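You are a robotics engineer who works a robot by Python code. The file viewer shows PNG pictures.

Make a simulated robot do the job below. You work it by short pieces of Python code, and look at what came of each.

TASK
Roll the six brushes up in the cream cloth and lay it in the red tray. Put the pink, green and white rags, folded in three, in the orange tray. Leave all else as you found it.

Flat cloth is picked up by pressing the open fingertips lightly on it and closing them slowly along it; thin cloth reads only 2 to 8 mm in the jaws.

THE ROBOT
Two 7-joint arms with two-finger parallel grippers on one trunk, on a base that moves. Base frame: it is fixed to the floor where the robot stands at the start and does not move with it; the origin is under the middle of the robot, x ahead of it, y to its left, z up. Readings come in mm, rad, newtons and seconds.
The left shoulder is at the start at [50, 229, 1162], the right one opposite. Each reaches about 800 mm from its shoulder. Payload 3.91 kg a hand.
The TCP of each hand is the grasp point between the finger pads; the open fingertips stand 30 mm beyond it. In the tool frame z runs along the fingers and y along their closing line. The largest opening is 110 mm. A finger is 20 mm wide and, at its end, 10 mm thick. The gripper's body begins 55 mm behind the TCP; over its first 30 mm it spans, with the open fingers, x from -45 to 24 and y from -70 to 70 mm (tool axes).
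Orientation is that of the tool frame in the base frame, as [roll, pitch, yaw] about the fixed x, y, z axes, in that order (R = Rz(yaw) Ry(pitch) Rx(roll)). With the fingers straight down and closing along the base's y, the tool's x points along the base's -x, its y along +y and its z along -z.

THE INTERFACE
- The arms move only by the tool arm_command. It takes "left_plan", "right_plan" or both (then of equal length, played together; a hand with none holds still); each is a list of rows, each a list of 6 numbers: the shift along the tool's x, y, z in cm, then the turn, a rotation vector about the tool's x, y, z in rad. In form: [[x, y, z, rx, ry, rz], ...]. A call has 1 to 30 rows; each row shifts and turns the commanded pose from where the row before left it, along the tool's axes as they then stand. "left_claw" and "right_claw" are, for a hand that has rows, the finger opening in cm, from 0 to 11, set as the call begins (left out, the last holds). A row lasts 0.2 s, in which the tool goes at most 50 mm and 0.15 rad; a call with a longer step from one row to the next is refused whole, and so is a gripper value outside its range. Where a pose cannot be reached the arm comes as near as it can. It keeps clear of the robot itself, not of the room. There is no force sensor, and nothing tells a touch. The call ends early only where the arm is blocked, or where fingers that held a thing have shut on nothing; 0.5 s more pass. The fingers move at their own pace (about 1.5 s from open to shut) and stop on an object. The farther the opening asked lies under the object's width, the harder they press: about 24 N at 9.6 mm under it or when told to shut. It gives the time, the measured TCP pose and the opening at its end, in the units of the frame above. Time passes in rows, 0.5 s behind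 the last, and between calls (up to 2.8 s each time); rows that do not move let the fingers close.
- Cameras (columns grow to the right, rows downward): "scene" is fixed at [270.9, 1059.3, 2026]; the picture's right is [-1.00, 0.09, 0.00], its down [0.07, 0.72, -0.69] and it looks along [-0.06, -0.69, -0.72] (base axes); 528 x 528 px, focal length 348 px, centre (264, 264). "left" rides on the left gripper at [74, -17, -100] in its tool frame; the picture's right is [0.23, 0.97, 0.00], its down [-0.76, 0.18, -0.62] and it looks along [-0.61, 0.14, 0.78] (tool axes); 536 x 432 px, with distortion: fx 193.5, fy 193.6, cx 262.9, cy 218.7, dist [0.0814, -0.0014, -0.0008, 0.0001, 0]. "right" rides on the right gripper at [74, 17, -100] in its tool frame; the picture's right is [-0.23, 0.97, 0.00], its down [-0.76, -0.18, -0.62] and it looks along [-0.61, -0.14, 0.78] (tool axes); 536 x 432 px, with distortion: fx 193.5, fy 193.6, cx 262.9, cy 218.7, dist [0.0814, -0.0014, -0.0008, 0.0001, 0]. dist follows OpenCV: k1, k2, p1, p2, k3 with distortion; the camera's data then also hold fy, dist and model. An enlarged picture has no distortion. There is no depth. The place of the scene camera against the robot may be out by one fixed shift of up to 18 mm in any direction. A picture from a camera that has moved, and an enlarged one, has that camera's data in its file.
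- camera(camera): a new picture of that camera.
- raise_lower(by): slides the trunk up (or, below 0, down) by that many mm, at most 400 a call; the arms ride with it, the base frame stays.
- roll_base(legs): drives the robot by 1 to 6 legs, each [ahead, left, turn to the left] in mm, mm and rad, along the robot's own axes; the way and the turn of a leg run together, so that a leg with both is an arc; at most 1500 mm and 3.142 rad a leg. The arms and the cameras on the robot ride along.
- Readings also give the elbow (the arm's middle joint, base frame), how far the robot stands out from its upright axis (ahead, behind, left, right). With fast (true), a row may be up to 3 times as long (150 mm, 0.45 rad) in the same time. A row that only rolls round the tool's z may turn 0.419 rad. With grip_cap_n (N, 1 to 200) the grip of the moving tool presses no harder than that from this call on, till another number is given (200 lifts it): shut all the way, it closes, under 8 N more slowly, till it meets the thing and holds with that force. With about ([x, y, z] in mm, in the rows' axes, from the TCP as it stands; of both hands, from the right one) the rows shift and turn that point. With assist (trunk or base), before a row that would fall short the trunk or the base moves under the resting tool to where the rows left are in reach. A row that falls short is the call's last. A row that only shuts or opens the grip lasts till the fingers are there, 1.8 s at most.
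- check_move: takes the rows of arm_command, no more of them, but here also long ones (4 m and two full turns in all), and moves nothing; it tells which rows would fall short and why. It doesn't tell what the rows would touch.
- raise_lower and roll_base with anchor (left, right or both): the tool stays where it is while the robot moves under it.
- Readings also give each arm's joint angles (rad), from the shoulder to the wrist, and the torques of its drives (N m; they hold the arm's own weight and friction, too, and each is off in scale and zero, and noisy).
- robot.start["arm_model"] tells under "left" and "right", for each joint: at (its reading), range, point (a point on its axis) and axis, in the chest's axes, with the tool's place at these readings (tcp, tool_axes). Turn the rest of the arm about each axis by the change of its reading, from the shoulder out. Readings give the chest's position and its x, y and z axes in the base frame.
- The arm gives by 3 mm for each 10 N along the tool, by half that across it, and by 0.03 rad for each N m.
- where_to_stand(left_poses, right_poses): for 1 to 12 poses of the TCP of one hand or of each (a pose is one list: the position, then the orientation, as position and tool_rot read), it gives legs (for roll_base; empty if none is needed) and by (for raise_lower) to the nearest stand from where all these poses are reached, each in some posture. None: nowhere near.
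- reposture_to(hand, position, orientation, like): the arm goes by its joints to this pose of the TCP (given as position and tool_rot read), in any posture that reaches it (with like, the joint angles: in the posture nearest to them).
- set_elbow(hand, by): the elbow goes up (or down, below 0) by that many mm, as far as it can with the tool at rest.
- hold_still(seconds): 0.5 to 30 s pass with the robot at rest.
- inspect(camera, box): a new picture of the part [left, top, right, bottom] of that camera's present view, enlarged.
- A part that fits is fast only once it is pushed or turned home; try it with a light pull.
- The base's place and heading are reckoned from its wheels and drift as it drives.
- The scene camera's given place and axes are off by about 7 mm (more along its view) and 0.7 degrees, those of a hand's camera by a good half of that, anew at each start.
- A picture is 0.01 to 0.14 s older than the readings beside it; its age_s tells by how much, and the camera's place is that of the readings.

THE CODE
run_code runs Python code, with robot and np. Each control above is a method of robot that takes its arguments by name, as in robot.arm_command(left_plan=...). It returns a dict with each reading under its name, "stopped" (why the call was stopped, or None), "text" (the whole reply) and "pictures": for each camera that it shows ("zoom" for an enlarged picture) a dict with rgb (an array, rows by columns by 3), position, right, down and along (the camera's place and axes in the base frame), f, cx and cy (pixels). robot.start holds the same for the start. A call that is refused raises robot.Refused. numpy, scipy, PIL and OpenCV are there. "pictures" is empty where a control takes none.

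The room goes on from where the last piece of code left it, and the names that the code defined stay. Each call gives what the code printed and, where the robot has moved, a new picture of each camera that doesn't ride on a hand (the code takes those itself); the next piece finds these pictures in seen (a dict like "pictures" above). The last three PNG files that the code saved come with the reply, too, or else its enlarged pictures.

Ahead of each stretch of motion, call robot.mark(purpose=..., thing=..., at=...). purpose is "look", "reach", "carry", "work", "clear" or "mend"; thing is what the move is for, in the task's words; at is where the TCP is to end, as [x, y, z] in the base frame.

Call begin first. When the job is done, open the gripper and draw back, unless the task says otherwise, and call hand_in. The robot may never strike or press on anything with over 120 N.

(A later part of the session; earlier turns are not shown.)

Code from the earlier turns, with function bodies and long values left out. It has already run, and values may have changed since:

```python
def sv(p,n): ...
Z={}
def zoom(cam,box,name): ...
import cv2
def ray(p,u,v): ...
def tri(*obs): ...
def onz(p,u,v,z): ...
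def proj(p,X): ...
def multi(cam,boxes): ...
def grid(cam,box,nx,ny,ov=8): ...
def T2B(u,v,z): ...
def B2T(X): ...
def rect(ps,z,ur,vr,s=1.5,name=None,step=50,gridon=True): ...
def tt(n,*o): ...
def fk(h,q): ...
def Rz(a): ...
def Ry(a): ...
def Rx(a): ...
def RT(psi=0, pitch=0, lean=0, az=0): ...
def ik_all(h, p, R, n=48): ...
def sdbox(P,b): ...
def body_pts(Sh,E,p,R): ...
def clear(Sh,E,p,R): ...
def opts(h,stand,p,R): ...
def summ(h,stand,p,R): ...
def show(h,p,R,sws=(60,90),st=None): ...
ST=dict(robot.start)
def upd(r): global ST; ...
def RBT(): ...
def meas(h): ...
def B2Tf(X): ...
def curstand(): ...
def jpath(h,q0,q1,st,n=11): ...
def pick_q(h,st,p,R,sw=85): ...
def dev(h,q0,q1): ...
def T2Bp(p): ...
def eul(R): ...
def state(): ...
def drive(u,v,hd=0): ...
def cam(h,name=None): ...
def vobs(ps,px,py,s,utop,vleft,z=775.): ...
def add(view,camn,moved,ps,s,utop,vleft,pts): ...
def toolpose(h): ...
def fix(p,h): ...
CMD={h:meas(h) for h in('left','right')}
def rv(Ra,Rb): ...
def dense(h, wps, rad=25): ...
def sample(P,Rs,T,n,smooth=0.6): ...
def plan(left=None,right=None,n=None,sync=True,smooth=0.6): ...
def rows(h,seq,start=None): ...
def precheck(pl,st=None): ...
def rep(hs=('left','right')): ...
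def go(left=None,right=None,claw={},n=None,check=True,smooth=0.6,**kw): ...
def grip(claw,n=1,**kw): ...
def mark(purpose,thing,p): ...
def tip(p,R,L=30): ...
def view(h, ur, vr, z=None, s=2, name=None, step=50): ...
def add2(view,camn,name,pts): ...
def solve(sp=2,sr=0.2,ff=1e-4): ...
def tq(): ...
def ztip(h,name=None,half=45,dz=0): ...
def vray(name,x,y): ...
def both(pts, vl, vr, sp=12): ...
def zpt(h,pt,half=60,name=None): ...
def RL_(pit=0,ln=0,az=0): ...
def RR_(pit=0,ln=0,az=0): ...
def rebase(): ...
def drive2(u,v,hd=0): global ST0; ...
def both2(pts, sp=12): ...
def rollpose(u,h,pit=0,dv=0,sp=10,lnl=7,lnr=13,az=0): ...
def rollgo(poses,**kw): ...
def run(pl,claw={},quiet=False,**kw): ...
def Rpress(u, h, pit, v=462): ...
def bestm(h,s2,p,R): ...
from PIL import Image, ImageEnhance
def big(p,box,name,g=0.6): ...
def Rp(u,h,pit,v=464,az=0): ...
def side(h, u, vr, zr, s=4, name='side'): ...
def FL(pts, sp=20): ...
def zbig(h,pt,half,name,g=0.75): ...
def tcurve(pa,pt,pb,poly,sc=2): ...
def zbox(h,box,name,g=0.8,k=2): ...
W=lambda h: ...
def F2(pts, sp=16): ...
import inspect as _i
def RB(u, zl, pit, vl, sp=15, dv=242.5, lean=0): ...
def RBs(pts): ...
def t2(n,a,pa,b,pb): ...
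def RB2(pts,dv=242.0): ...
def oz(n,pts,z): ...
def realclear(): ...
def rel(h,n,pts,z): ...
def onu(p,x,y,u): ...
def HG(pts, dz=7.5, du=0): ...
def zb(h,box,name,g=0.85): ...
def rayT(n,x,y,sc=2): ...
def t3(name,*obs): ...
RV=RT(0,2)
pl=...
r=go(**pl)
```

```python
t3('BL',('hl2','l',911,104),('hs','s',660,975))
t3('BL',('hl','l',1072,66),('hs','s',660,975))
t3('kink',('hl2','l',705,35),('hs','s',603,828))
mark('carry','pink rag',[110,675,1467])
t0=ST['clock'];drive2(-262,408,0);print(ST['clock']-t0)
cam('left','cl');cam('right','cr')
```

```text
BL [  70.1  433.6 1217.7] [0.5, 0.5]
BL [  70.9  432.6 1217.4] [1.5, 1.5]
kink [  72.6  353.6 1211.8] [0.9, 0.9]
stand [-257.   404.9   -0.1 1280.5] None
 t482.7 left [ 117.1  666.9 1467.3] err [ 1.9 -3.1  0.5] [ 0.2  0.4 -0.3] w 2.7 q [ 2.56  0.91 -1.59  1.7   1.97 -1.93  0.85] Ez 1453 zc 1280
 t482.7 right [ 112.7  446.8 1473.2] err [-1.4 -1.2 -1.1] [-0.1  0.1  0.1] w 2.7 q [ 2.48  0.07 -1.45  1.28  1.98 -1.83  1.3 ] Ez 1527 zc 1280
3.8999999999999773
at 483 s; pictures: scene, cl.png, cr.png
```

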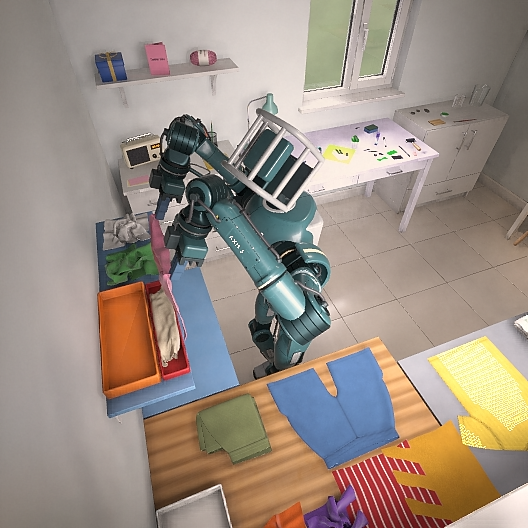

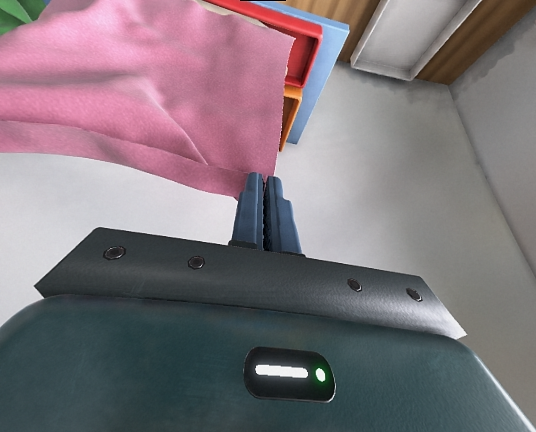

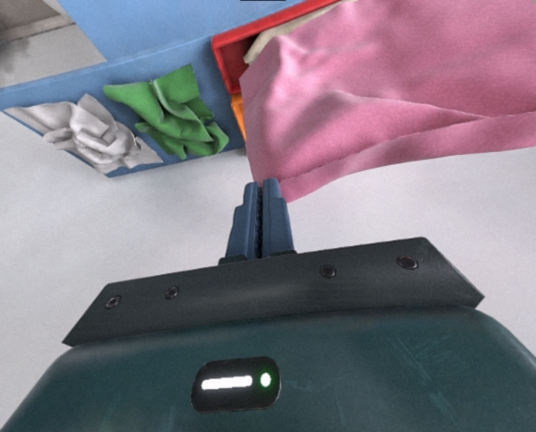

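```python
Z['tl3']=zbig('left',[240,725,1165],60,'tl3',0.9)
Z['tr3']=zbig('right',[250,400,1170],60,'tr3',0.8)
zbig('scene',[230,560,1250],75,'hs')
```

```text
at 484 s; pictures: tl3.png, tr3.png, hs.png
```

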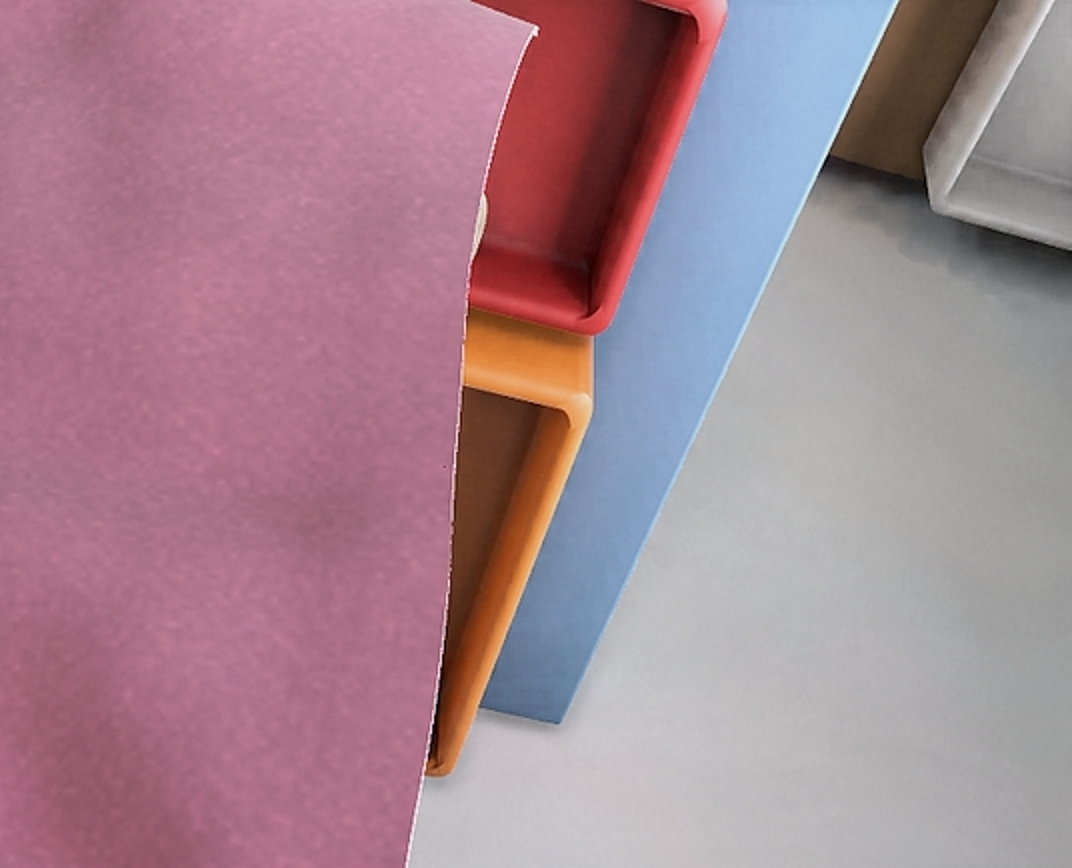

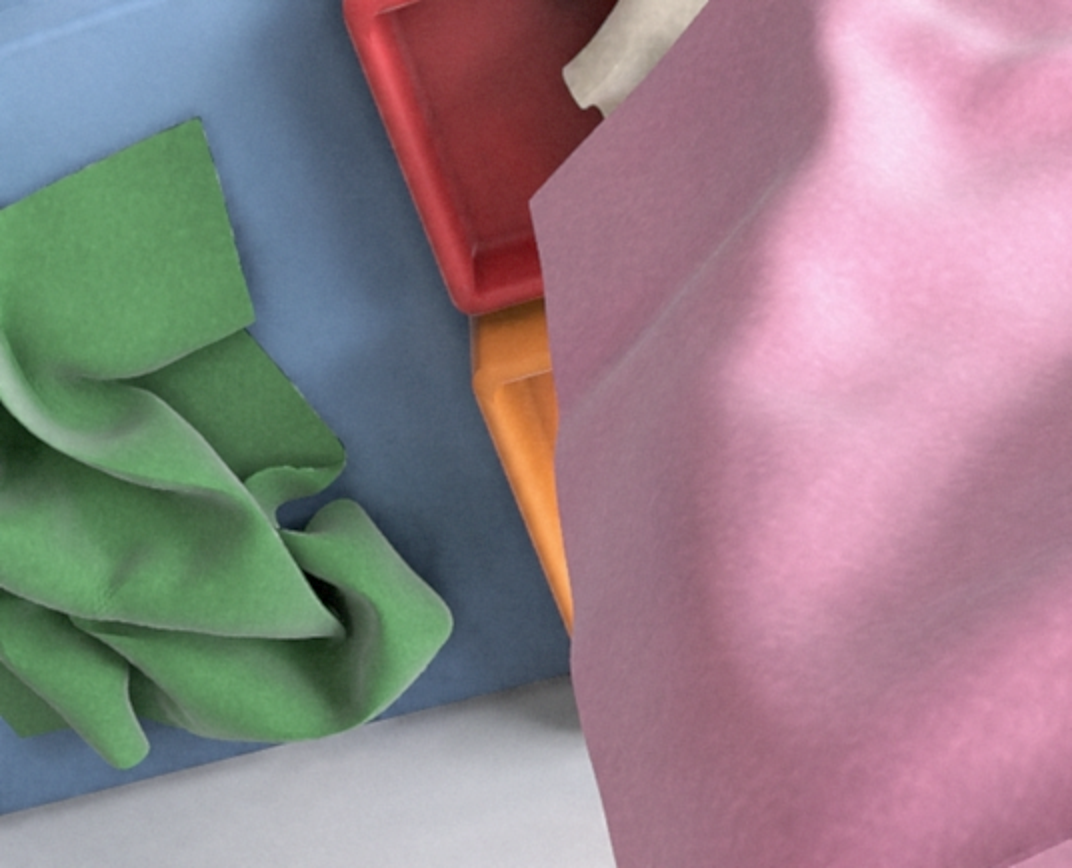

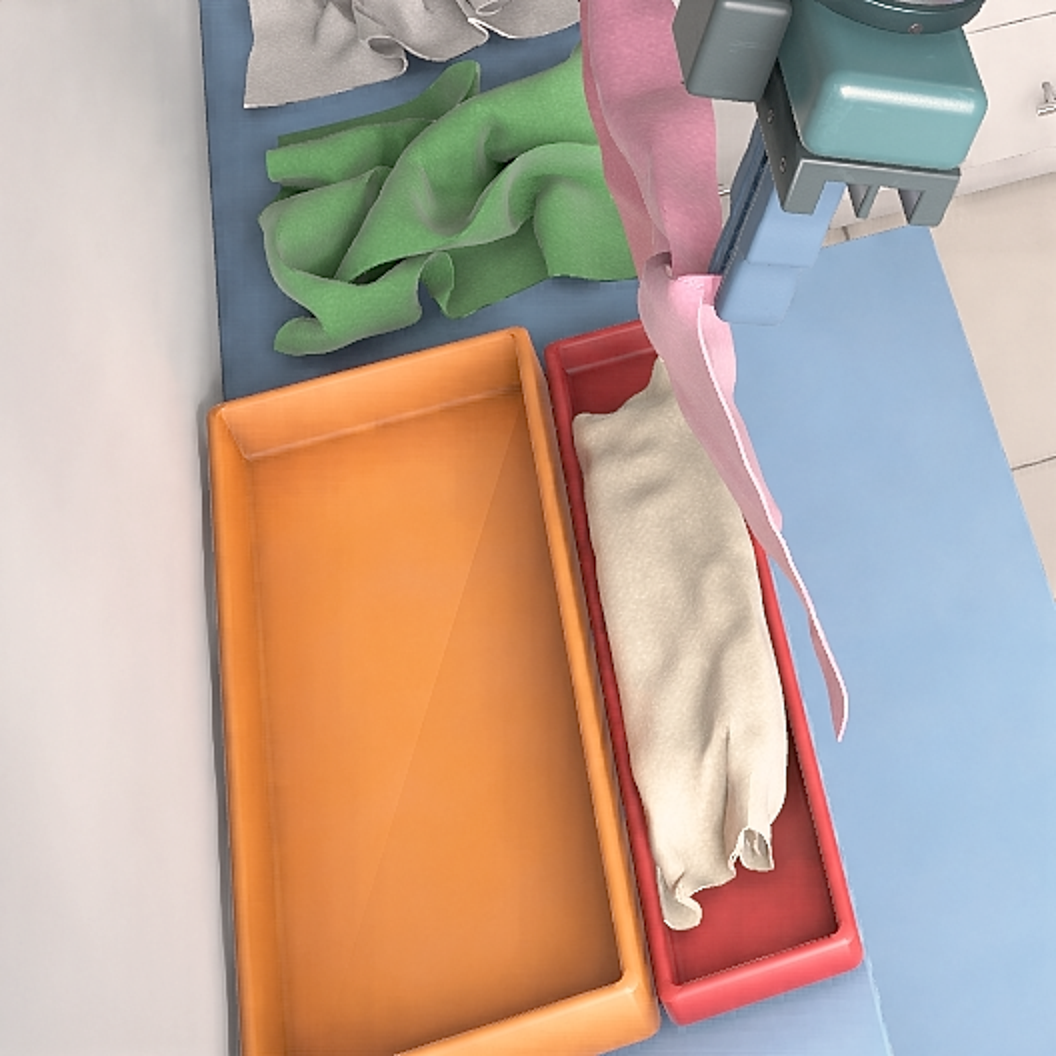

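```python
def ozf(n,pts,z):
    for x,y in pts:
        o,d=rayT(n,x,y);print(n,(x,y),(o+d*(z-o[2])/d[2]).round(1))
ozf('tl3',[(686,8),(592,316)],1154); ozf('tl3',[(556,407),(434,768)],1170); ozf('tl3',[(560,723)],1132)
ozf('tr3',[(378,12),(472,291)],1161); ozf('tr3',[(505,380)],1179)
ozf('hs',[(515,336),(222,411),(625,978)],1182); ozf('hs',[(520,392),(248,459)],1147)
t3('BL',('tl3','l',538,30),('hs','s',840,741))
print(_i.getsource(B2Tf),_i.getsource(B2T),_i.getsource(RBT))
```

```text
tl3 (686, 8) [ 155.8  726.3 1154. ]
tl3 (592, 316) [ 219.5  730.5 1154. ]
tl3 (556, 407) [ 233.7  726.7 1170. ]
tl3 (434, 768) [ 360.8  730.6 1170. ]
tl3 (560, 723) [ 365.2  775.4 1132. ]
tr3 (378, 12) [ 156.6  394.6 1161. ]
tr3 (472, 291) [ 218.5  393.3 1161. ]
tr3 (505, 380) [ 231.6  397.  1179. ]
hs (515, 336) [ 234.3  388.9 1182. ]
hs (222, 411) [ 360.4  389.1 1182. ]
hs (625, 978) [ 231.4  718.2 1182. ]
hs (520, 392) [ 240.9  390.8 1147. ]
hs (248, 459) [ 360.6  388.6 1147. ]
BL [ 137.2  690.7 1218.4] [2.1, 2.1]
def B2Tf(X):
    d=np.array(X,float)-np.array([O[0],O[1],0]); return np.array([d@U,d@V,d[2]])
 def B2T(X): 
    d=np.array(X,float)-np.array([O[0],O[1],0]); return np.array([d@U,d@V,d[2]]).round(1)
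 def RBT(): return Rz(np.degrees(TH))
at 484 s; pictures: none, as the robot has not moved
```

```python
import time
def sim2d(path,S=256,Lg=13,mu=0.6,ds=6.0,spd=110.,snap=None,floor=0.,walls=(233,361,36)):
    # path: list of (u,z,pitch) of the fingertips; cloth starts 6 mm before the tip centre and leaves along the tool's -x
    N=int(round(S/ds))+1;ds=S/(N-1);g=9810.;B=g*Lg**3/ds;dt=2.5e-4;ks=3e6;kc=6e5;th=2.5
    P=np.array(path,float);T=np.r_[0,np.cumsum(np.maximum(np.linalg.norm(np.diff(P[:,:2],axis=0),axis=1)/spd,1e-3))]+0.5
    nf=3
    def held(t):
        u,z,p=[np.interp(t,T,P[:,k]) for k in range(3)];d=np.array([np.cos(np.radians(p)),np.sin(np.radians(p))])
        return np.array([u,z+1.5])+np.outer(np.arange(nf)*ds-6,d)
    X=np.zeros((N,2));X[:nf]=held(0);a=np.radians(P[0,2])
    for i in range(nf,N):
        a=max(a-0.6,-np.pi/2);X[i]=X[i-1]+ds*np.array([np.cos(a),np.sin(a)])
    Vv=np.zeros_like(X);out=[];k=0;I,J=np.meshgrid(np.arange(N),np.arange(N-1),indexing='ij');far=(np.abs(I-J-0.5)>2)
    for s in range(int((T[-1]+0.3)/dt)):
        t=s*dt;E=X[1:]-X[:-1];L=np.sqrt((E*E).sum(1));e=E/L[:,None];n=np.c_[-e[:,1],e[:,0]];dV=Vv[1:]-Vv[:-1]
        F=-(14 if t<0.5 else 5)*Vv;F[:,1]-=g
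        f=(ks*(L-ds)+150*(dV*e).sum(1))[:,None]*e
        ang=np.arctan2(e[:-1,0]*e[1:,1]-e[:-1,1]*e[1:,0],(e[:-1]*e[1:]).sum(1));w=(dV*n).sum(1)/L
        M=np.r_[0,B/ds*(ang+0.004*np.diff(w)),0];f+=((M[:-1]-M[1:])/L)[:,None]*n
        F[:-1]+=f;F[1:]-=f
        pen=np.maximum(floor+th/2-X[:,1],0);Nn=np.maximum(kc*pen-300*Vv[:,1]*(pen>0),0);F[:,1]+=Nn;F[:,0]-=np.clip(Vv[:,0]*2500,-mu*Nn,mu*Nn)
        ins=(X[:,1]<walls[2]);F[:,0]+=kc*ins*(np.clip(walls[0]-X[:,0],0,1)-np.clip(X[:,0]-walls[1],0,1))
        if s%20==0:
            D=np.linalg.norm(X[:,None]-(X[1:]+X[:-1])[None]/2,axis=2);m=(D<ds+2)&far;ii,jj=I[m],J[m]
        if len(ii):
            r_=X[ii]-X[jj];q=np.clip((r_*e[jj]).sum(1)/L[jj],0,1);d=r_-E[jj]*q[:,None];dn=np.sqrt((d*d).sum(1))+1e-9;c=dn<th
            if c.any():
                i2,j2,q2=ii[c],jj[c],q[c][:,None];nn=d[c]/dn[c][:,None];vr=Vv[i2]-Vv[j2]*(1-q2)-Vv[j2+1]*q2;Nn=np.maximum(2e5*(th-dn[c])-100*(vr*nn).sum(1),0);tn=np.c_[-nn[:,1],nn[:,0]]
                ff=nn*Nn[:,None]-tn*np.clip((vr*tn).sum(1)*500,-mu*Nn,mu*Nn)[:,None]
                np.add.at(F,i2,ff);np.add.at(F,j2,-ff*(1-q2));np.add.at(F,j2+1,-ff*q2)
        Vv+=F*dt;X+=Vv*dt;X[:nf]=held(t);Vv[:nf]=0
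        if k<len(T) and t>=T[k]: out.append(X.copy());k+=1
    out.append(X.copy());return out
def show2d(runs,name='sim'):
    im=np.full((700,520*len(runs),3),255,np.uint8)
    for j,out in enumerate(runs):
        f=lambda P:np.c_[520*j+(P[:,0]-200)*2.5,680-P[:,1]*2.5].astype(np.int32)
        cv2.polylines(im,[f(np.array([[233,36],[233,0],[361,0],[361,36.]]))],False,(255,140,0),2)
        for i,X in enumerate(out): cv2.polylines(im,[f(X)],False,(200,0,80) if i==len(out)-1 else (150,150,150+i*10%100),2 if i==len(out)-1 else 1)
    Image.fromarray(im).save(name+'.png')
def folds(X):
    du=np.diff(X[:,0]);ix=[i+1 for i in range(len(du)-1) if du[i]*du[i+1]<0];ds=np.linalg.norm(X[1]-X[0])
    return 'top edge %.0f | '%X[0,0]+' | '.join('s=%.0f u=%.0f z=%.0f'%(i*ds,X[i,0],X[i,1]) for i in ix)+' | bottom edge %.0f'%X[-1,0]+' maxz %.0f'%X[:,1].max()
t0=time.time()
pA=[(325,236,30),(305,216,30),(240,150,25),(335,78,28),(262,6,10)]
o1=sim2d(pA);print(time.time()-t0,folds(o1[-1]),'hang',o1[0][-1]);show2d([o1])
```

```text
2.910905599594116 top edge 256 | s=83 u=331 z=7 | s=155 u=261 z=5 | bottom edge 361 maxz 15 hang [341.12   1.17]
at 484 s; pictures: sim.png
```

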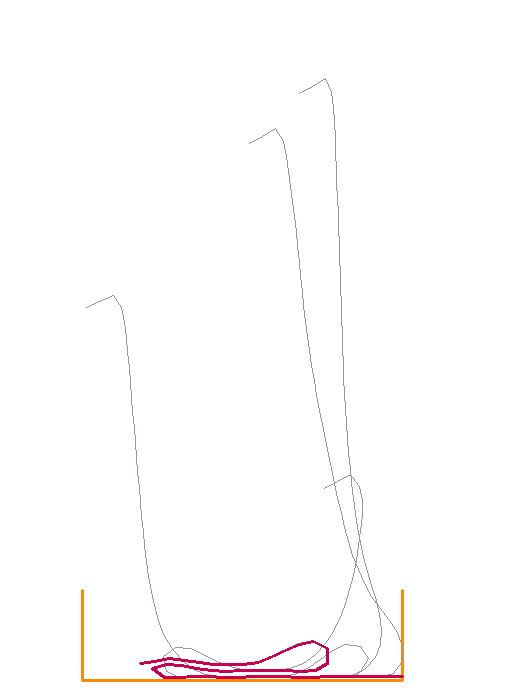

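```python
src=_i.getsource(sim2d).replace('nf=3','nf=4').replace('*ds-6,d','*ds-9,d');exec(src)
pA=[(335,236,33),(335,231,33),(300,210,30),(238,148,24),(262,122,24),(330,68,26),(300,34,18),(264,6,10)]
runs=[]
for Lg in (10,14,18):
    o=sim2d(pA,S=250,Lg=Lg);runs.append(o);print(Lg,folds(o[-1]),'hang',o[0][-1].round())
show2d(runs)
st=curstand()
for (u,z) in [(290,1405),(305,1385),(335,1366),(238,1283),(330,1203),(264,1141)]:
    print((u,z),' | '.join(bestm('left',st,*tip([u,672,z],RT(0,pit)))+' '+bestm('right',st,*tip([u,445,z+7],RT(0,pit))) for pit in (10,20,26,32,38)))
```

```text
10 top edge 255 | s=77 u=326 z=6 | s=155 u=249 z=3 | bottom edge 344 maxz 13 hang [346.   8.]
14 top edge 255 | s=83 u=331 z=8 | s=161 u=257 z=1 | bottom edge 346 maxz 16 hang [347.   8.]
18 top edge 255 | s=83 u=334 z=14 | s=161 u=264 z=5 | bottom edge 351 maxz 20 hang [349.   9.]
(290, 1405) 0.25/125/ 52    --     | 0.41/115/ 68 0.15/110/ 68 | 0.44/105/ 78 0.28/110/ 78 | 0.49/100/ 88 0.35/115/ 88 | 0.52/ 95/ 98 0.41/115/ 98
(305, 1385) 0.28/125/ 37    --     | 0.41/115/ 53 0.15/110/ 53 | 0.48/110/ 63 0.28/110/ 63 | 0.52/100/ 73 0.36/110/ 73 | 0.56/ 95/ 83 0.41/110/ 83
(335, 1366)    --        --     | 0.44/115/ 23    --     | 0.51/105/ 33 0.21/105/ 33 | 0.58/105/ 43 0.31/105/ 43 | 0.62/100/ 53 0.38/110/ 53
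(238, 1283) 0.43/110/104 0.41/120/104 | 0.49/105/120 0.48/120/120 | 0.56/100/130 0.50/120/130 | 0.58/ 95/140 0.53/120/140 | 0.49/ 85/148 0.54/120/150
(330, 1203) 0.53/110/ 12 0.27/100/ 12 | 0.63/100/ 28 0.39/100/ 28 | 0.70/100/ 38 0.44/100/ 38 | 0.73/ 95/ 48 0.48/100/ 48 | 0.73/ 90/ 52 0.50/100/ 58
(264, 1141) 0.58/100/ 37 0.47/100/ 44 | 0.65/100/ 30 0.52/100/ 37 | 0.58/ 90/ 27 0.53/100/ 34 | 0.50/ 80/ 16 0.54/105/ 22 |    --     0.55/105/ 12
at 484 s; pictures: sim.png
```

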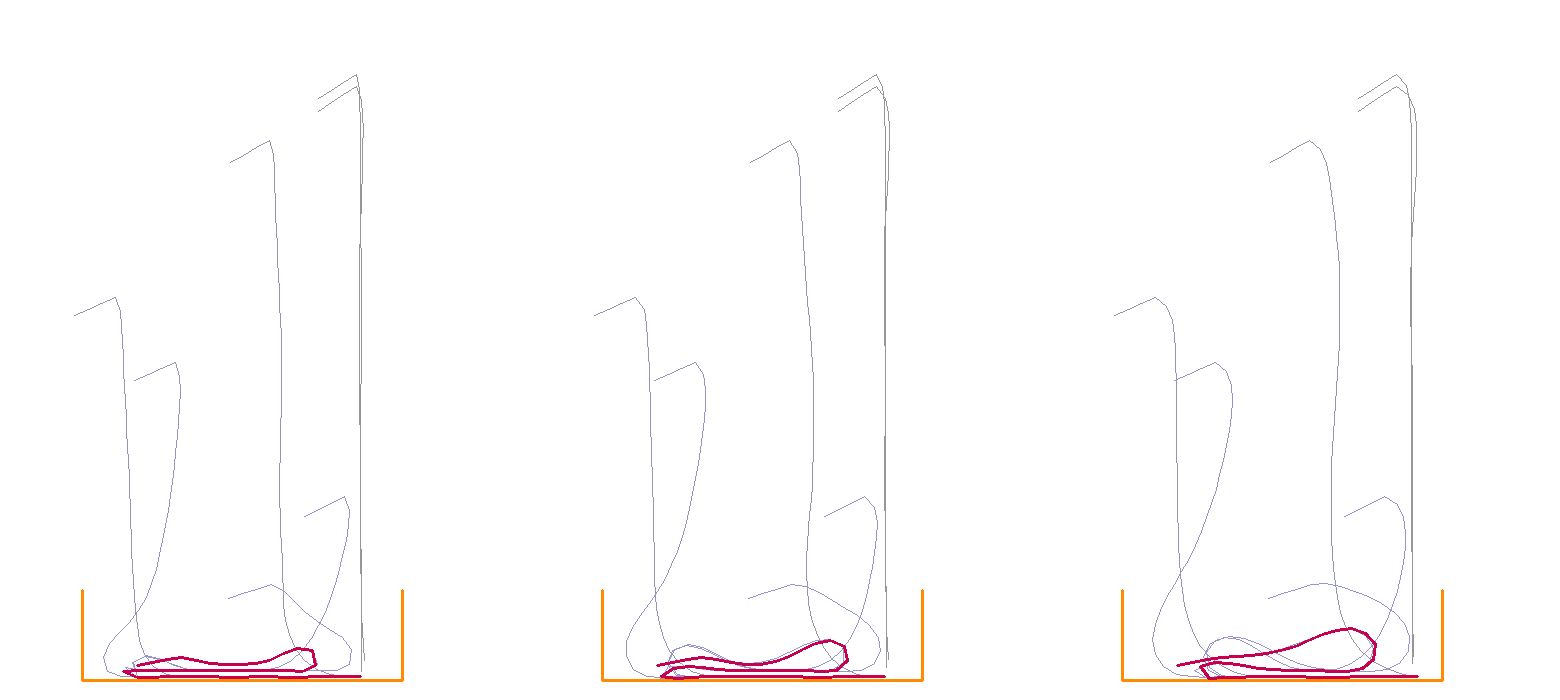

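```python
pA=[(330,236,32),(330,231,32),(298,210,30),(243,156,24),(265,132,24),(338,70,26),(307,34,18),(268,6,10)]
runs=[]
for Lg in (11,14,17):
    o=sim2d(pA,S=250,Lg=Lg);runs.append(o);print(Lg,folds(o[-1]))
print(CMD['left'][0],CMD['right'][0])
mark('carry','pink rag',[314,671,1401])
r=go(**HG([(225,558,1430,224,28,22),(280,558,1408,226,30,18),(298,558,1384,227,31,12),(328,558,1376,227,32,8)]))
robot.hold_still(seconds=0.5)
tq()
Z['tl3']=zbig('left',[320,670,1160],75,'tl3',0.85)
Z['tr3']=zbig('right',[320,450,1170],75,'tr3',0.75)
zbig('scene',[310,560,1220],70,'hs')
```

```text
11 top edge 259 | s=77 u=333 z=9 | s=161 u=253 z=5 | bottom edge 340 maxz 13
14 top edge 259 | s=83 u=337 z=10 | s=167 u=259 z=1 | bottom edge 342 maxz 16
17 top edge 259 | s=83 u=339 z=14 | s=167 u=263 z=4 | bottom edge 345 maxz 19
[ 115.19  670.06 1466.76] [ 114.09  448.06 1474.26]
left 15 rows; min clearance (51, 'wall', 14, 85) min margin 0.12 end q [ 2.14  0.73 -1.52  1.32  1.56 -1.62  0.6 ]
right 15 rows; min clearance (51, 'wall', 14, 120) min margin 0.19 end q [ 2.26 -0.09 -1.76  0.82  1.8  -1.52  0.89]
 t488.0 left [ 313.6  668.7 1400.3] err [ 1.5 -2.8 -1.1] [ 0.3  0.7 -0. ] w 2.7 q [ 2.24  0.71 -1.7   1.31  1.67 -1.55  0.6 ] Ez 1433 zc 1281
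 t488.0 right [ 310.7  444.7 1407.6] err [-1.4  0.2 -1.3] [-0.1 -0.1  0.1] w 2.7 q [ 2.2  -0.07 -1.62  0.84  1.66 -1.57  0.91] Ez 1461 zc 1281
  tq {'left': [11.77, -2.85, 5.7, -2.09, -0.37, 0.28, 0.0], 'right': [17.57, 2.91, 2.39, -3.48, -0.41, 0.28, 0.11]}
at 489 s; pictures: scene, tl3.png, tr3.png, hs.png
```

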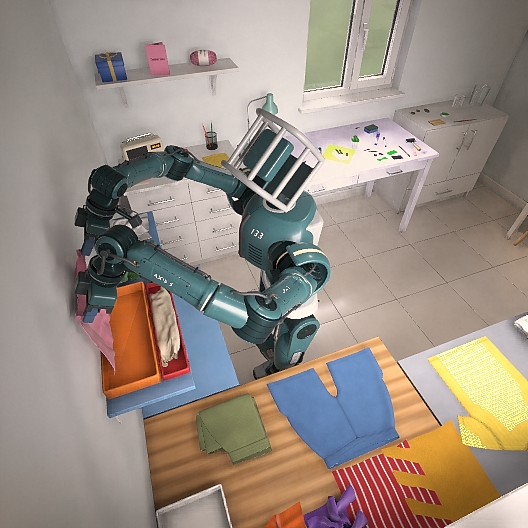

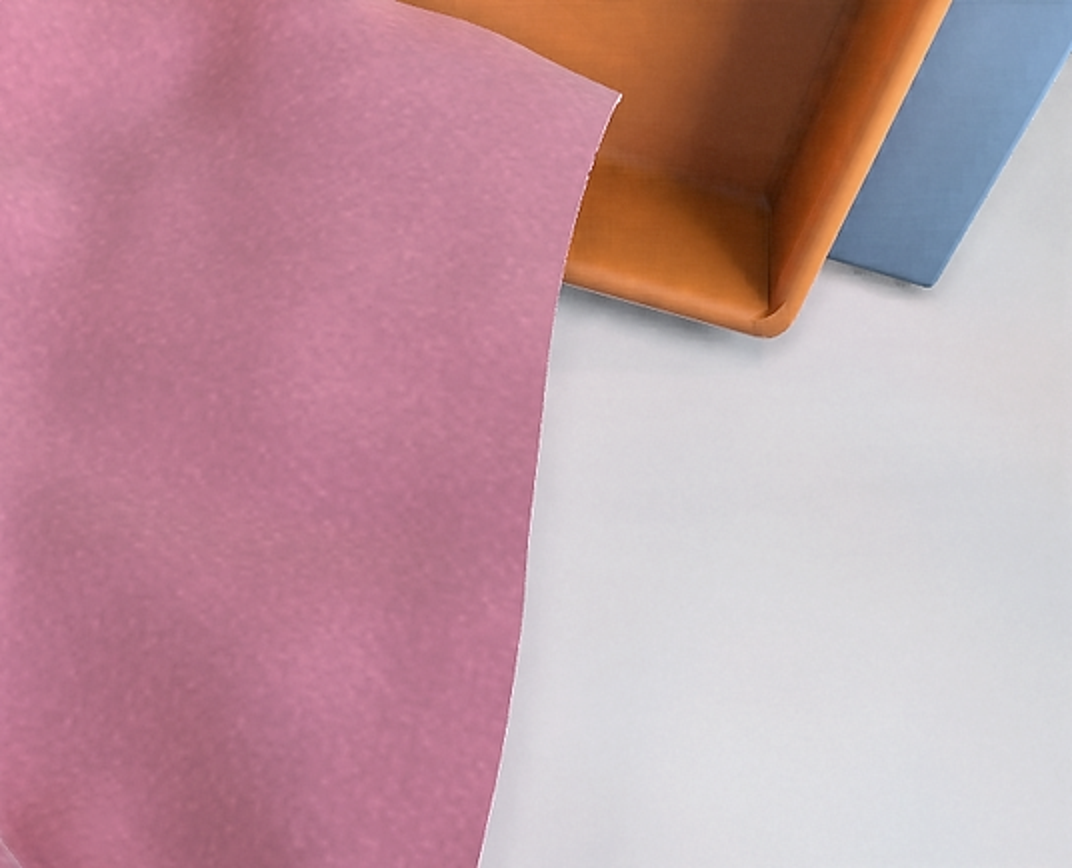

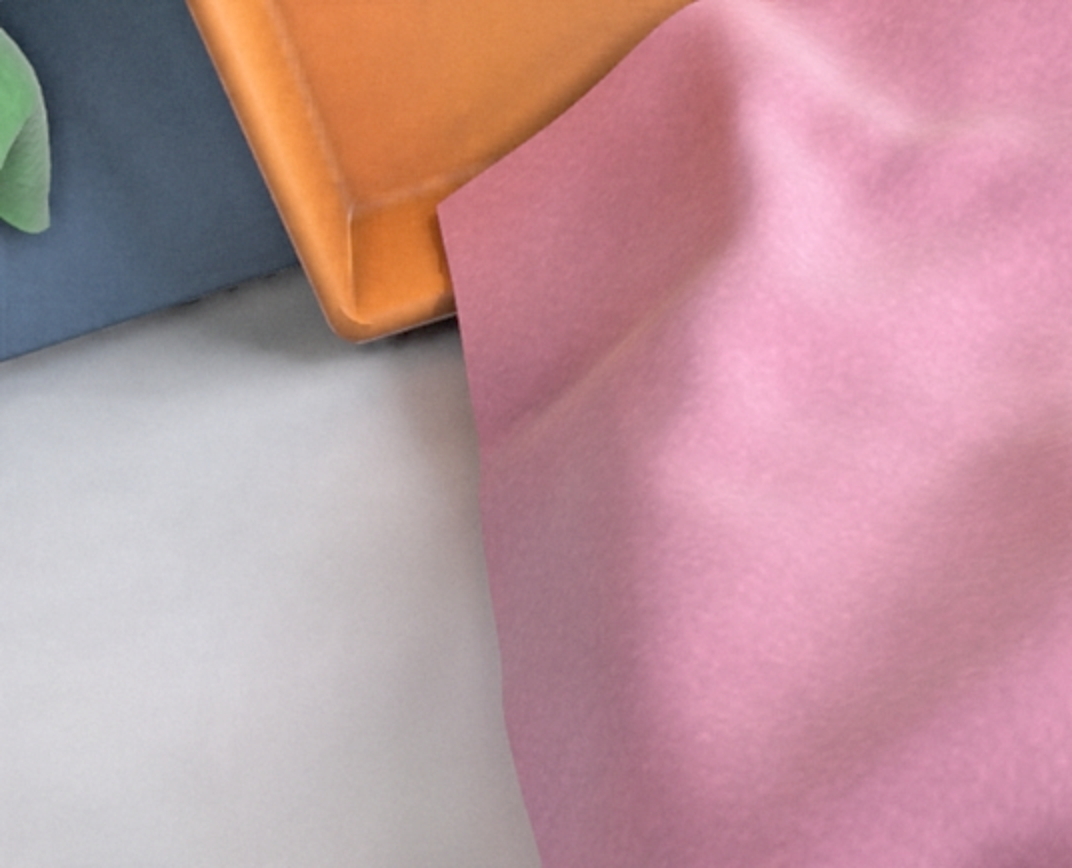

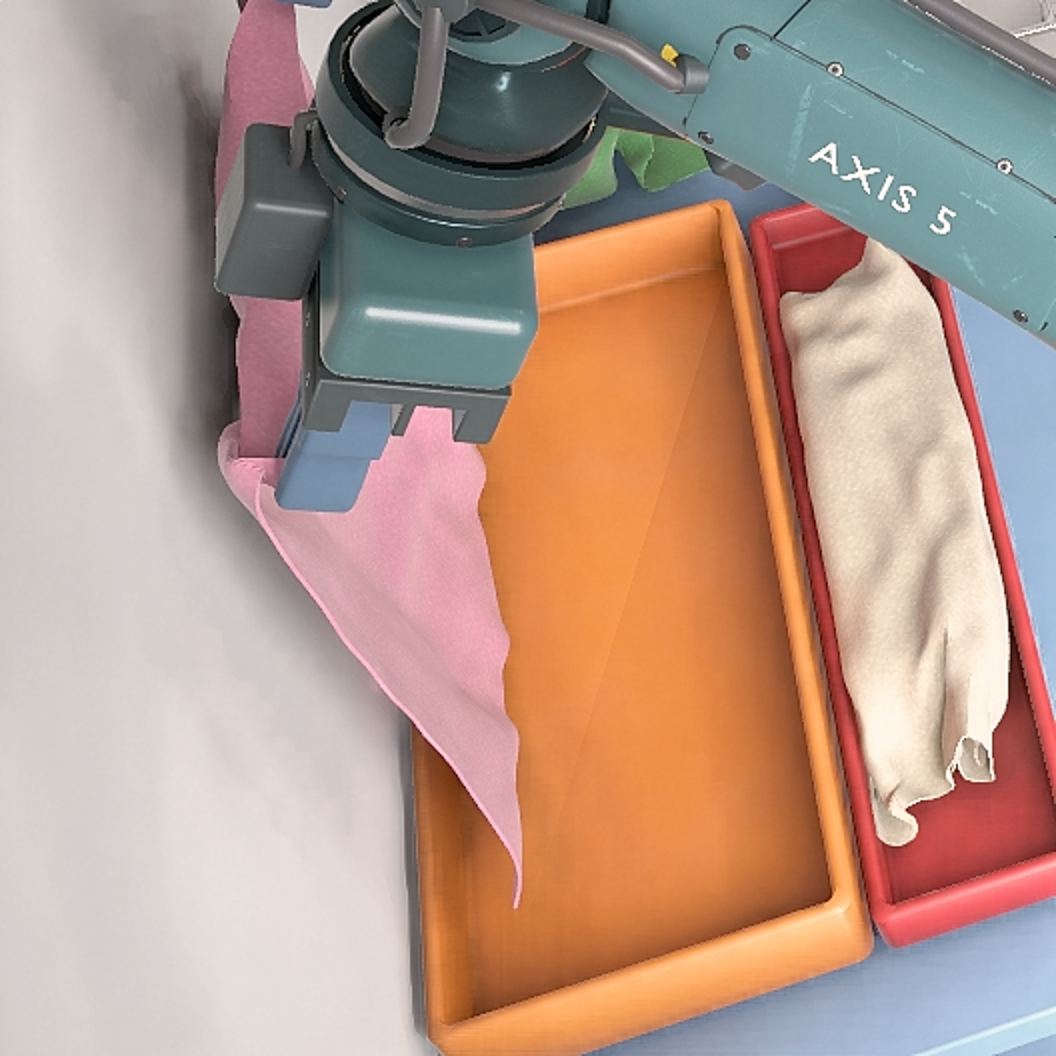

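```python
t3('BL',('tl3','l',623,96),('hs','s',515,908))
t3('rim far L',('tl3','l',772,317),('hs','s',440,1026))
ozf('tl3',[(770,190)],1135);ozf('tl3',[(772,317)],1170);ozf('tr3',[(352,208)],1142);ozf('tr3',[(355,320)],1179)
def vert(n,top,bot,ztop):
    o,d=rayT(n,*top);X=o+d*(ztop-o[2])/d[2];o,d=rayT(n,*bot);t=((X-o)[:2]@d[:2])/(d[:2]@d[:2]);print(X.round(1),(o+d*t).round(1))
vert('tl3',(772,317),(770,190),1170);vert('tr3',(355,320),(352,208),1179)
```

```text
BL [ 336.3  692.9 1161.1] [0.2, 0.2]
rim far L [ 358.1  735.3 1174. ] [0.4, 0.4]
tl3 (770, 190) [ 356.5  734.  1135. ]
tl3 (772, 317) [ 360.   736.5 1170. ]
tr3 (352, 208) [ 358.4  397.6 1142. ]
tr3 (355, 320) [ 358.4  397.1 1179. ]
[ 360.   736.5 1170. ] [ 360.2  736.  1127.5]
[ 358.4  397.1 1179. ] [ 358.6  397.5 1141.7]
at 489 s; pictures: none, as the robot has not moved
```

```python
mark('work','pink rag',[232,671,1312])
r=go(**HG([(331,558,1359,227,32,7),(298,558,1338,227,30,9),(244,558,1285,227,24,12)]),smooth=0.3)
Z['tl3']=zbig('left',[290,660,1150],80,'tl3',0.85)
Z['tr3']=zbig('right',[290,460,1160],80,'tr3',0.75)
zbig('scene',[290,580,1190],65,'hs')
```

```text
left 13 rows; min clearance (48, 'wall', 1, 95) min margin 0.48 end q [ 2.27  0.95 -1.81  1.77  1.73 -1.53  0.81]
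right 13 rows; min clearance (48, 'wall', 1, 110) min margin 0.33 end q [ 2.13  0.1  -1.61  1.37  1.71 -1.58  1.26]
 t491.7 left [ 231.7  669.4 1311.4] err [-0.1 -2.1 -1. ] [ 0.5  0.3 -0. ] w 2.7 q [ 2.21  0.94 -1.73  1.77  1.7  -1.57  0.82] Ez 1396 zc 1281
 t491.7 right [ 231.   444.2 1318.6] err [-0.8 -0.3 -1.3] [-0.4  0.3  0.1] w 2.7 q [ 2.16  0.1  -1.66  1.37  1.76 -1.55  1.26] Ez 1453 zc 1281
at 492 s; pictures: scene, tl3.png, tr3.png, hs.png
```

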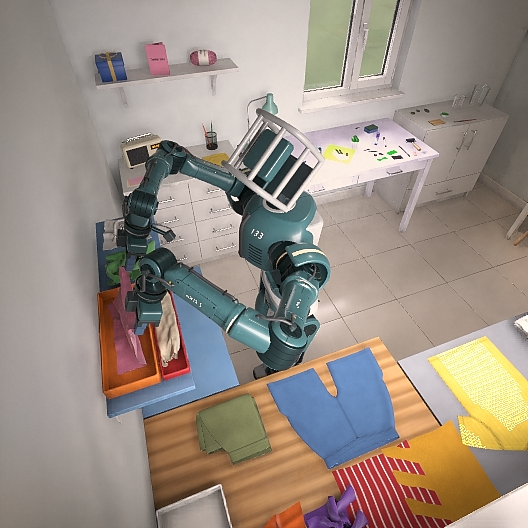

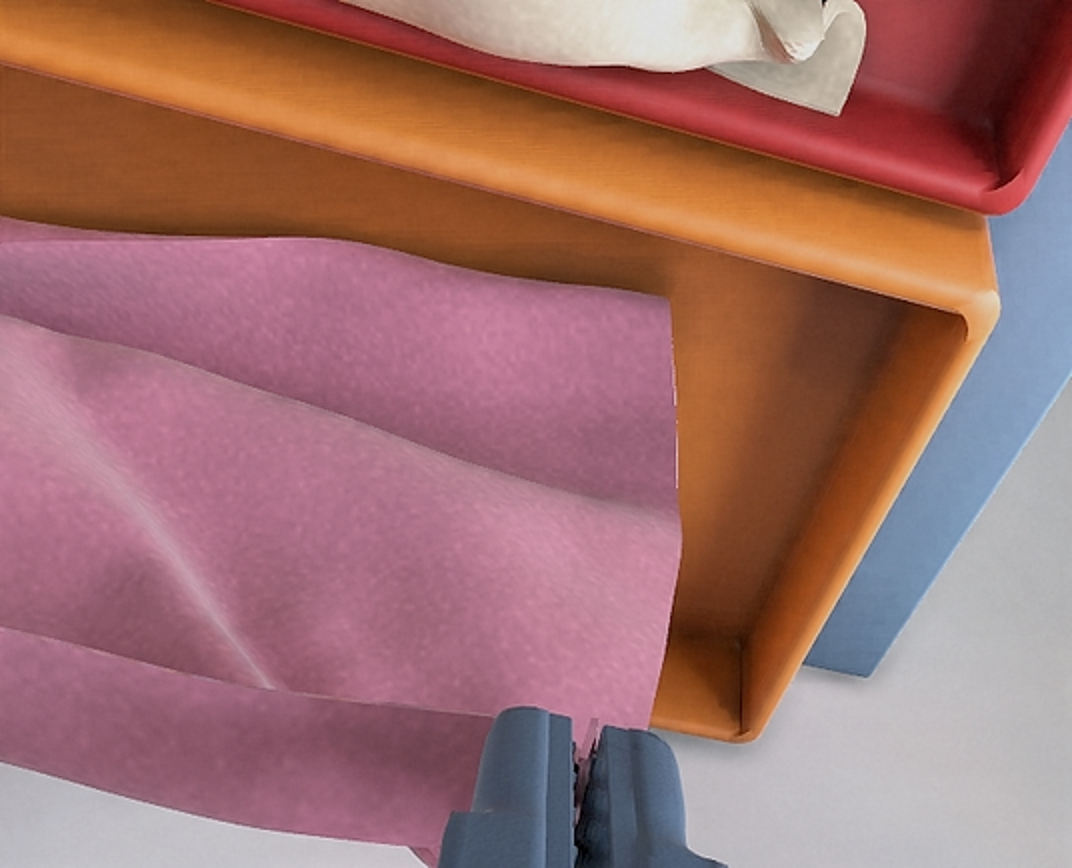

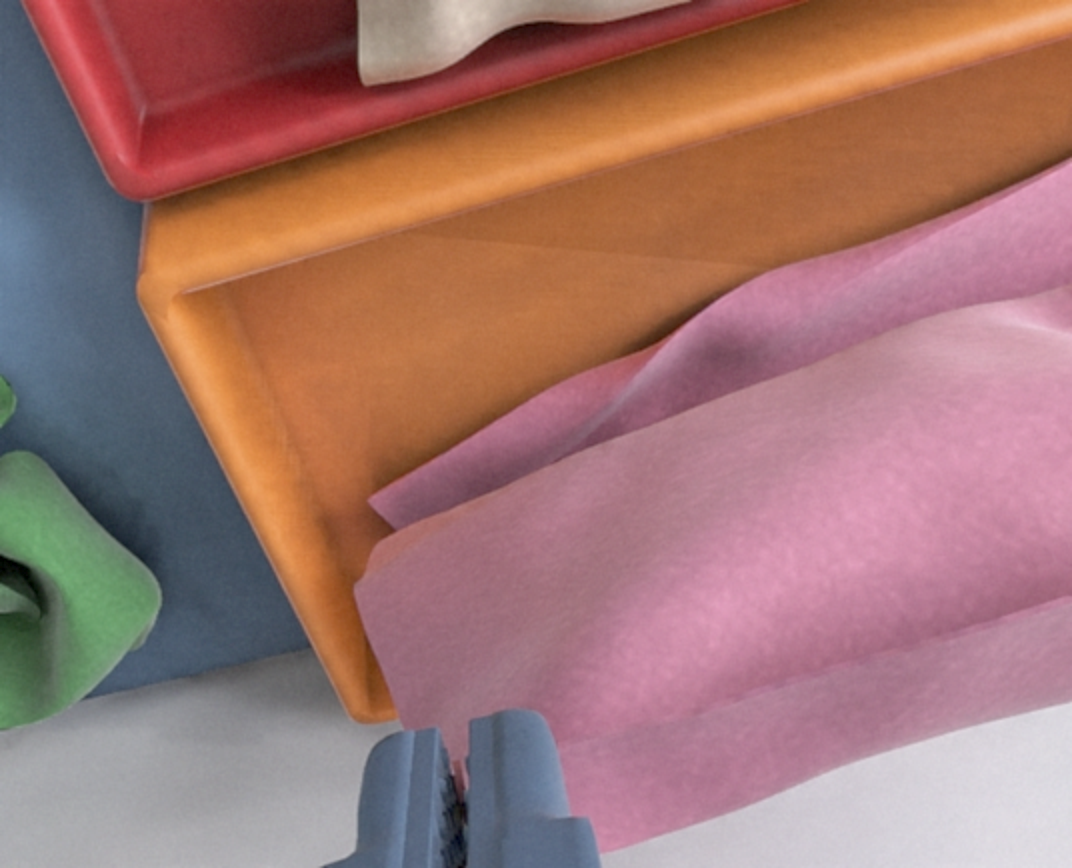

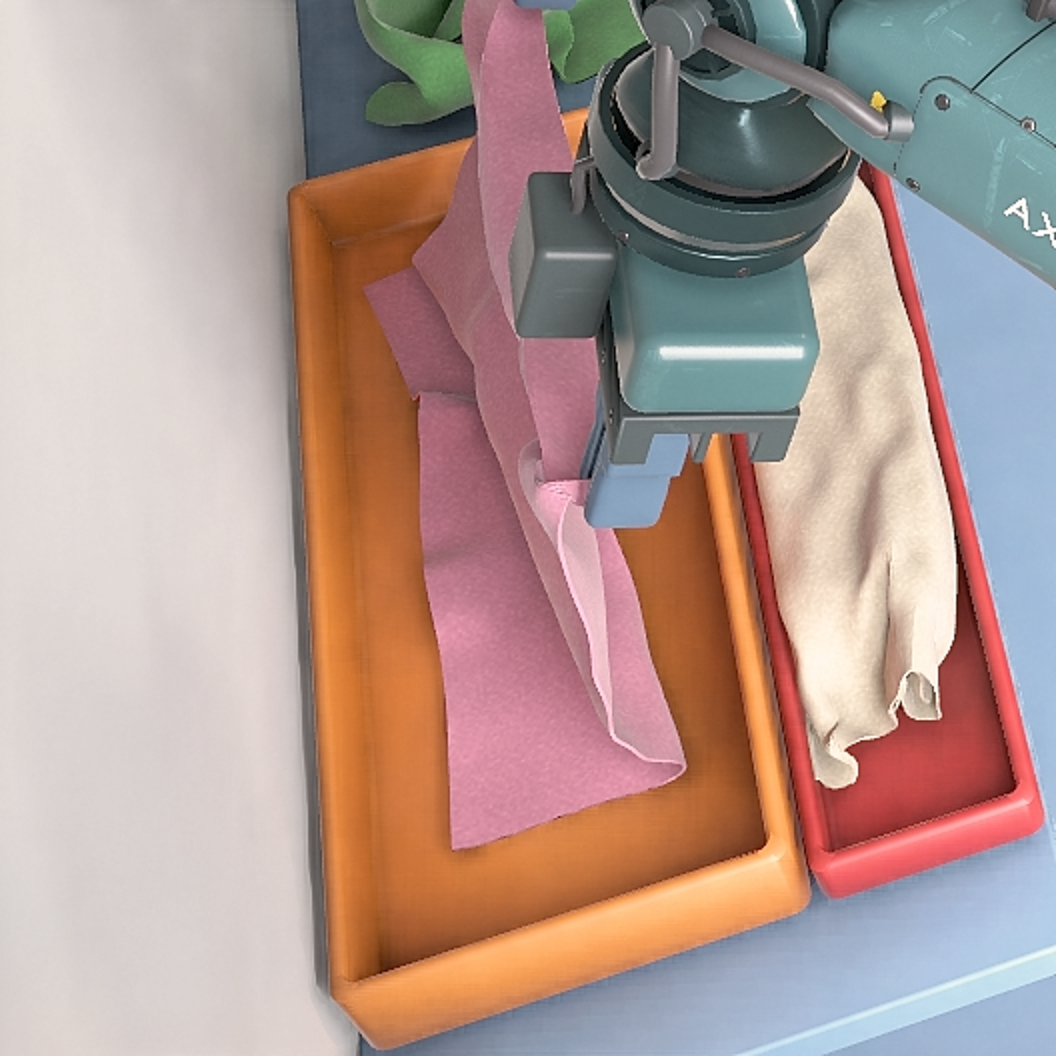

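```python
ozf('hs',[(453,849),(440,660),(420,480),(415,400),(364,288)],1149)
t3('foldL',('tl3','l',669,298),('hs','s',685,768))
t3('kinkL',('tl3','l',682,535),('hs','s',613,740))
t3('kinkR',('tr3','r',356,588),('hs','s',413,262))
ozf('tr3',[(368,500),(560,383),(660,342),(770,272),(950,210),(1070,158)],1150)
ozf('tl3',[(669,298),(500,275),(330,238),(150,234),(0,217)],1143)
zbig('right',[290,520,1160],110,'tr4',0.75);zbig('scene',[310,440,1165],22,'hs2')
```

```text
hs (453, 849) [ 334.2  665.5 1149. ]
hs (440, 660) [ 333.6  591.9 1149. ]
hs (420, 480) [ 335.6  513.5 1149. ]
hs (415, 400) [ 335.2  476.5 1149. ]
hs (364, 288) [ 350.4  416.  1149. ]
foldL [ 256.8  681.9 1148. ] [0.6, 0.6]
kinkL [ 270.6  692.7 1197.3] [2.8, 2.8]
kinkR [ 333.7  419.8 1140.1] [4.8, 4.8]
tr3 (368, 500) [ 309.   412.9 1150. ]
tr3 (560, 383) [ 289.3  466.1 1150. ]
tr3 (660, 342) [ 285.2  489.9 1150. ]
tr3 (770, 272) [ 275.3  514.4 1150. ]
tr3 (950, 210) [ 271.7  551.4 1150. ]
tr3 (1070, 158) [ 267.3  574.  1150. ]
tl3 (669, 298) [ 260.4  682.3 1143. ]
tl3 (500, 275) [ 265.1  646.2 1143. ]
tl3 (330, 238) [ 266.8  610.4 1143. ]
tl3 (150, 234) [ 276.   572.7 1143. ]
tl3 (0, 217) [ 280.7  541.5 1143. ]
at 492 s; pictures: tr4.png, hs2.png
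```

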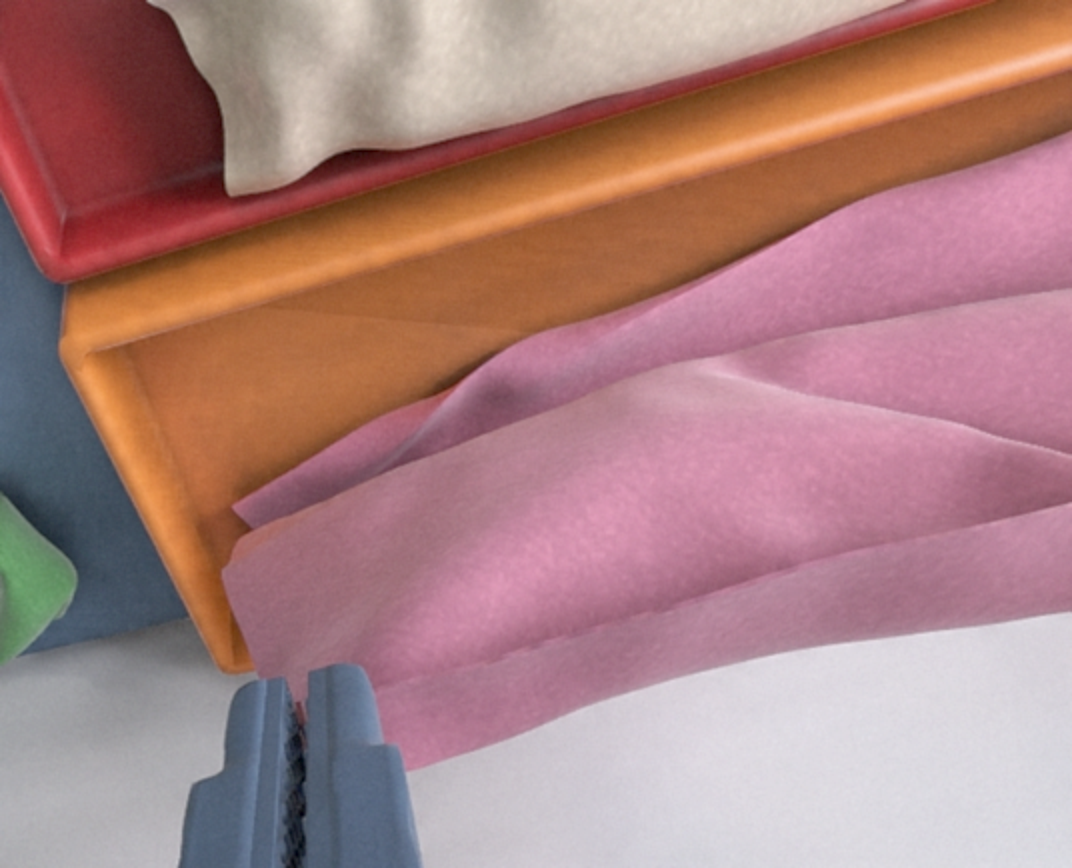

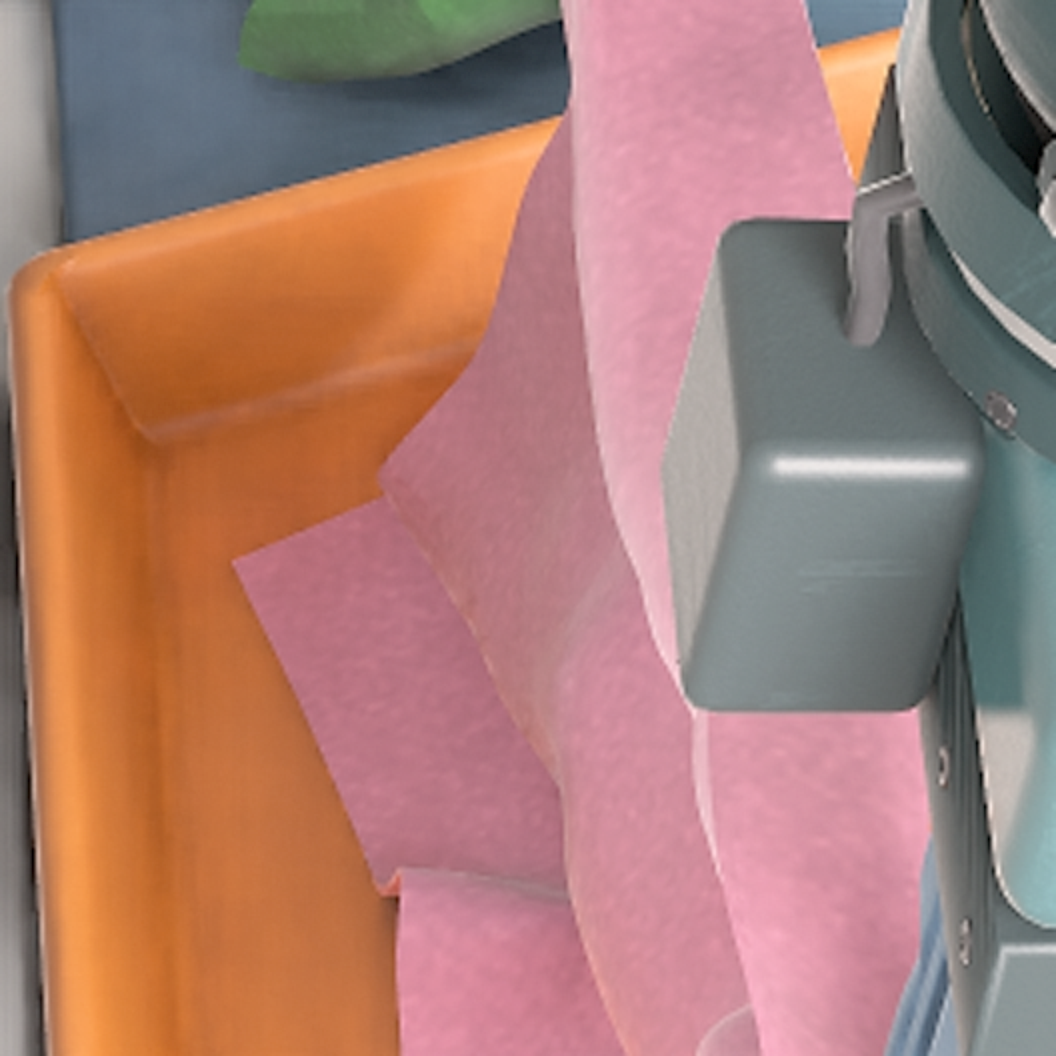

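```python
def H2(pts):
    # (uL,zL,uR,zR,spacing,pitch,speed); z in the left hand's frame
    L=[];R=[]
    for uL,zL,uR,zR,sp,pit,s in pts:
        dv=np.sqrt(sp**2-(uL-uR)**2-(zL-zR)**2);az=np.degrees(np.arctan2(uR-uL,dv))
        L.append(tip([uL,VC+dv/2,zL],RT(0,pit,0,az*0.6))+(s,));R.append(tip([uR,VC-dv/2,zR+7.5],RT(0,pit,0,az*0.6))+(s,))
    return dict(left=L,right=R)
VC=558
r=go(**H2([(230,1289,192,1295,227,22,9)]))
Z['tl3']=zbig('left',[290,660,1150],80,'tl3',0.85)
Z['tr3']=zbig('right',[290,470,1160],85,'tr3',0.75)
zbig('scene',[290,560,1190],65,'hs')
```

```text
left 6 rows; min clearance (122, 'wall', 0, 90) min margin 0.40 end q [ 2.2   0.97 -1.68  1.78  1.75 -1.6   0.71]
right 6 rows; min clearance (128, 'wall', 0, 115) min margin 0.38 end q [ 2.22  0.1  -1.61  1.48  1.83 -1.62  1.46]
 t493.6 left [ 218.8  668.2 1316. ] err [ 0.  -2.7 -0.8] [ 0.5  0.5 -0.1] w 2.7 q [ 2.21  0.96 -1.7   1.77  1.76 -1.6   0.71] Ez 1394 zc 1281
 t493.6 right [ 180.   446.3 1329.7] err [-0.9 -0.9 -0.6] [-0.2  0.3  0.3] w 2.7 q [ 2.22  0.11 -1.61  1.48  1.83 -1.63  1.46] Ez 1467 zc 1281
at 494 s; pictures: scene, tl3.png, tr3.png, hs.png
```

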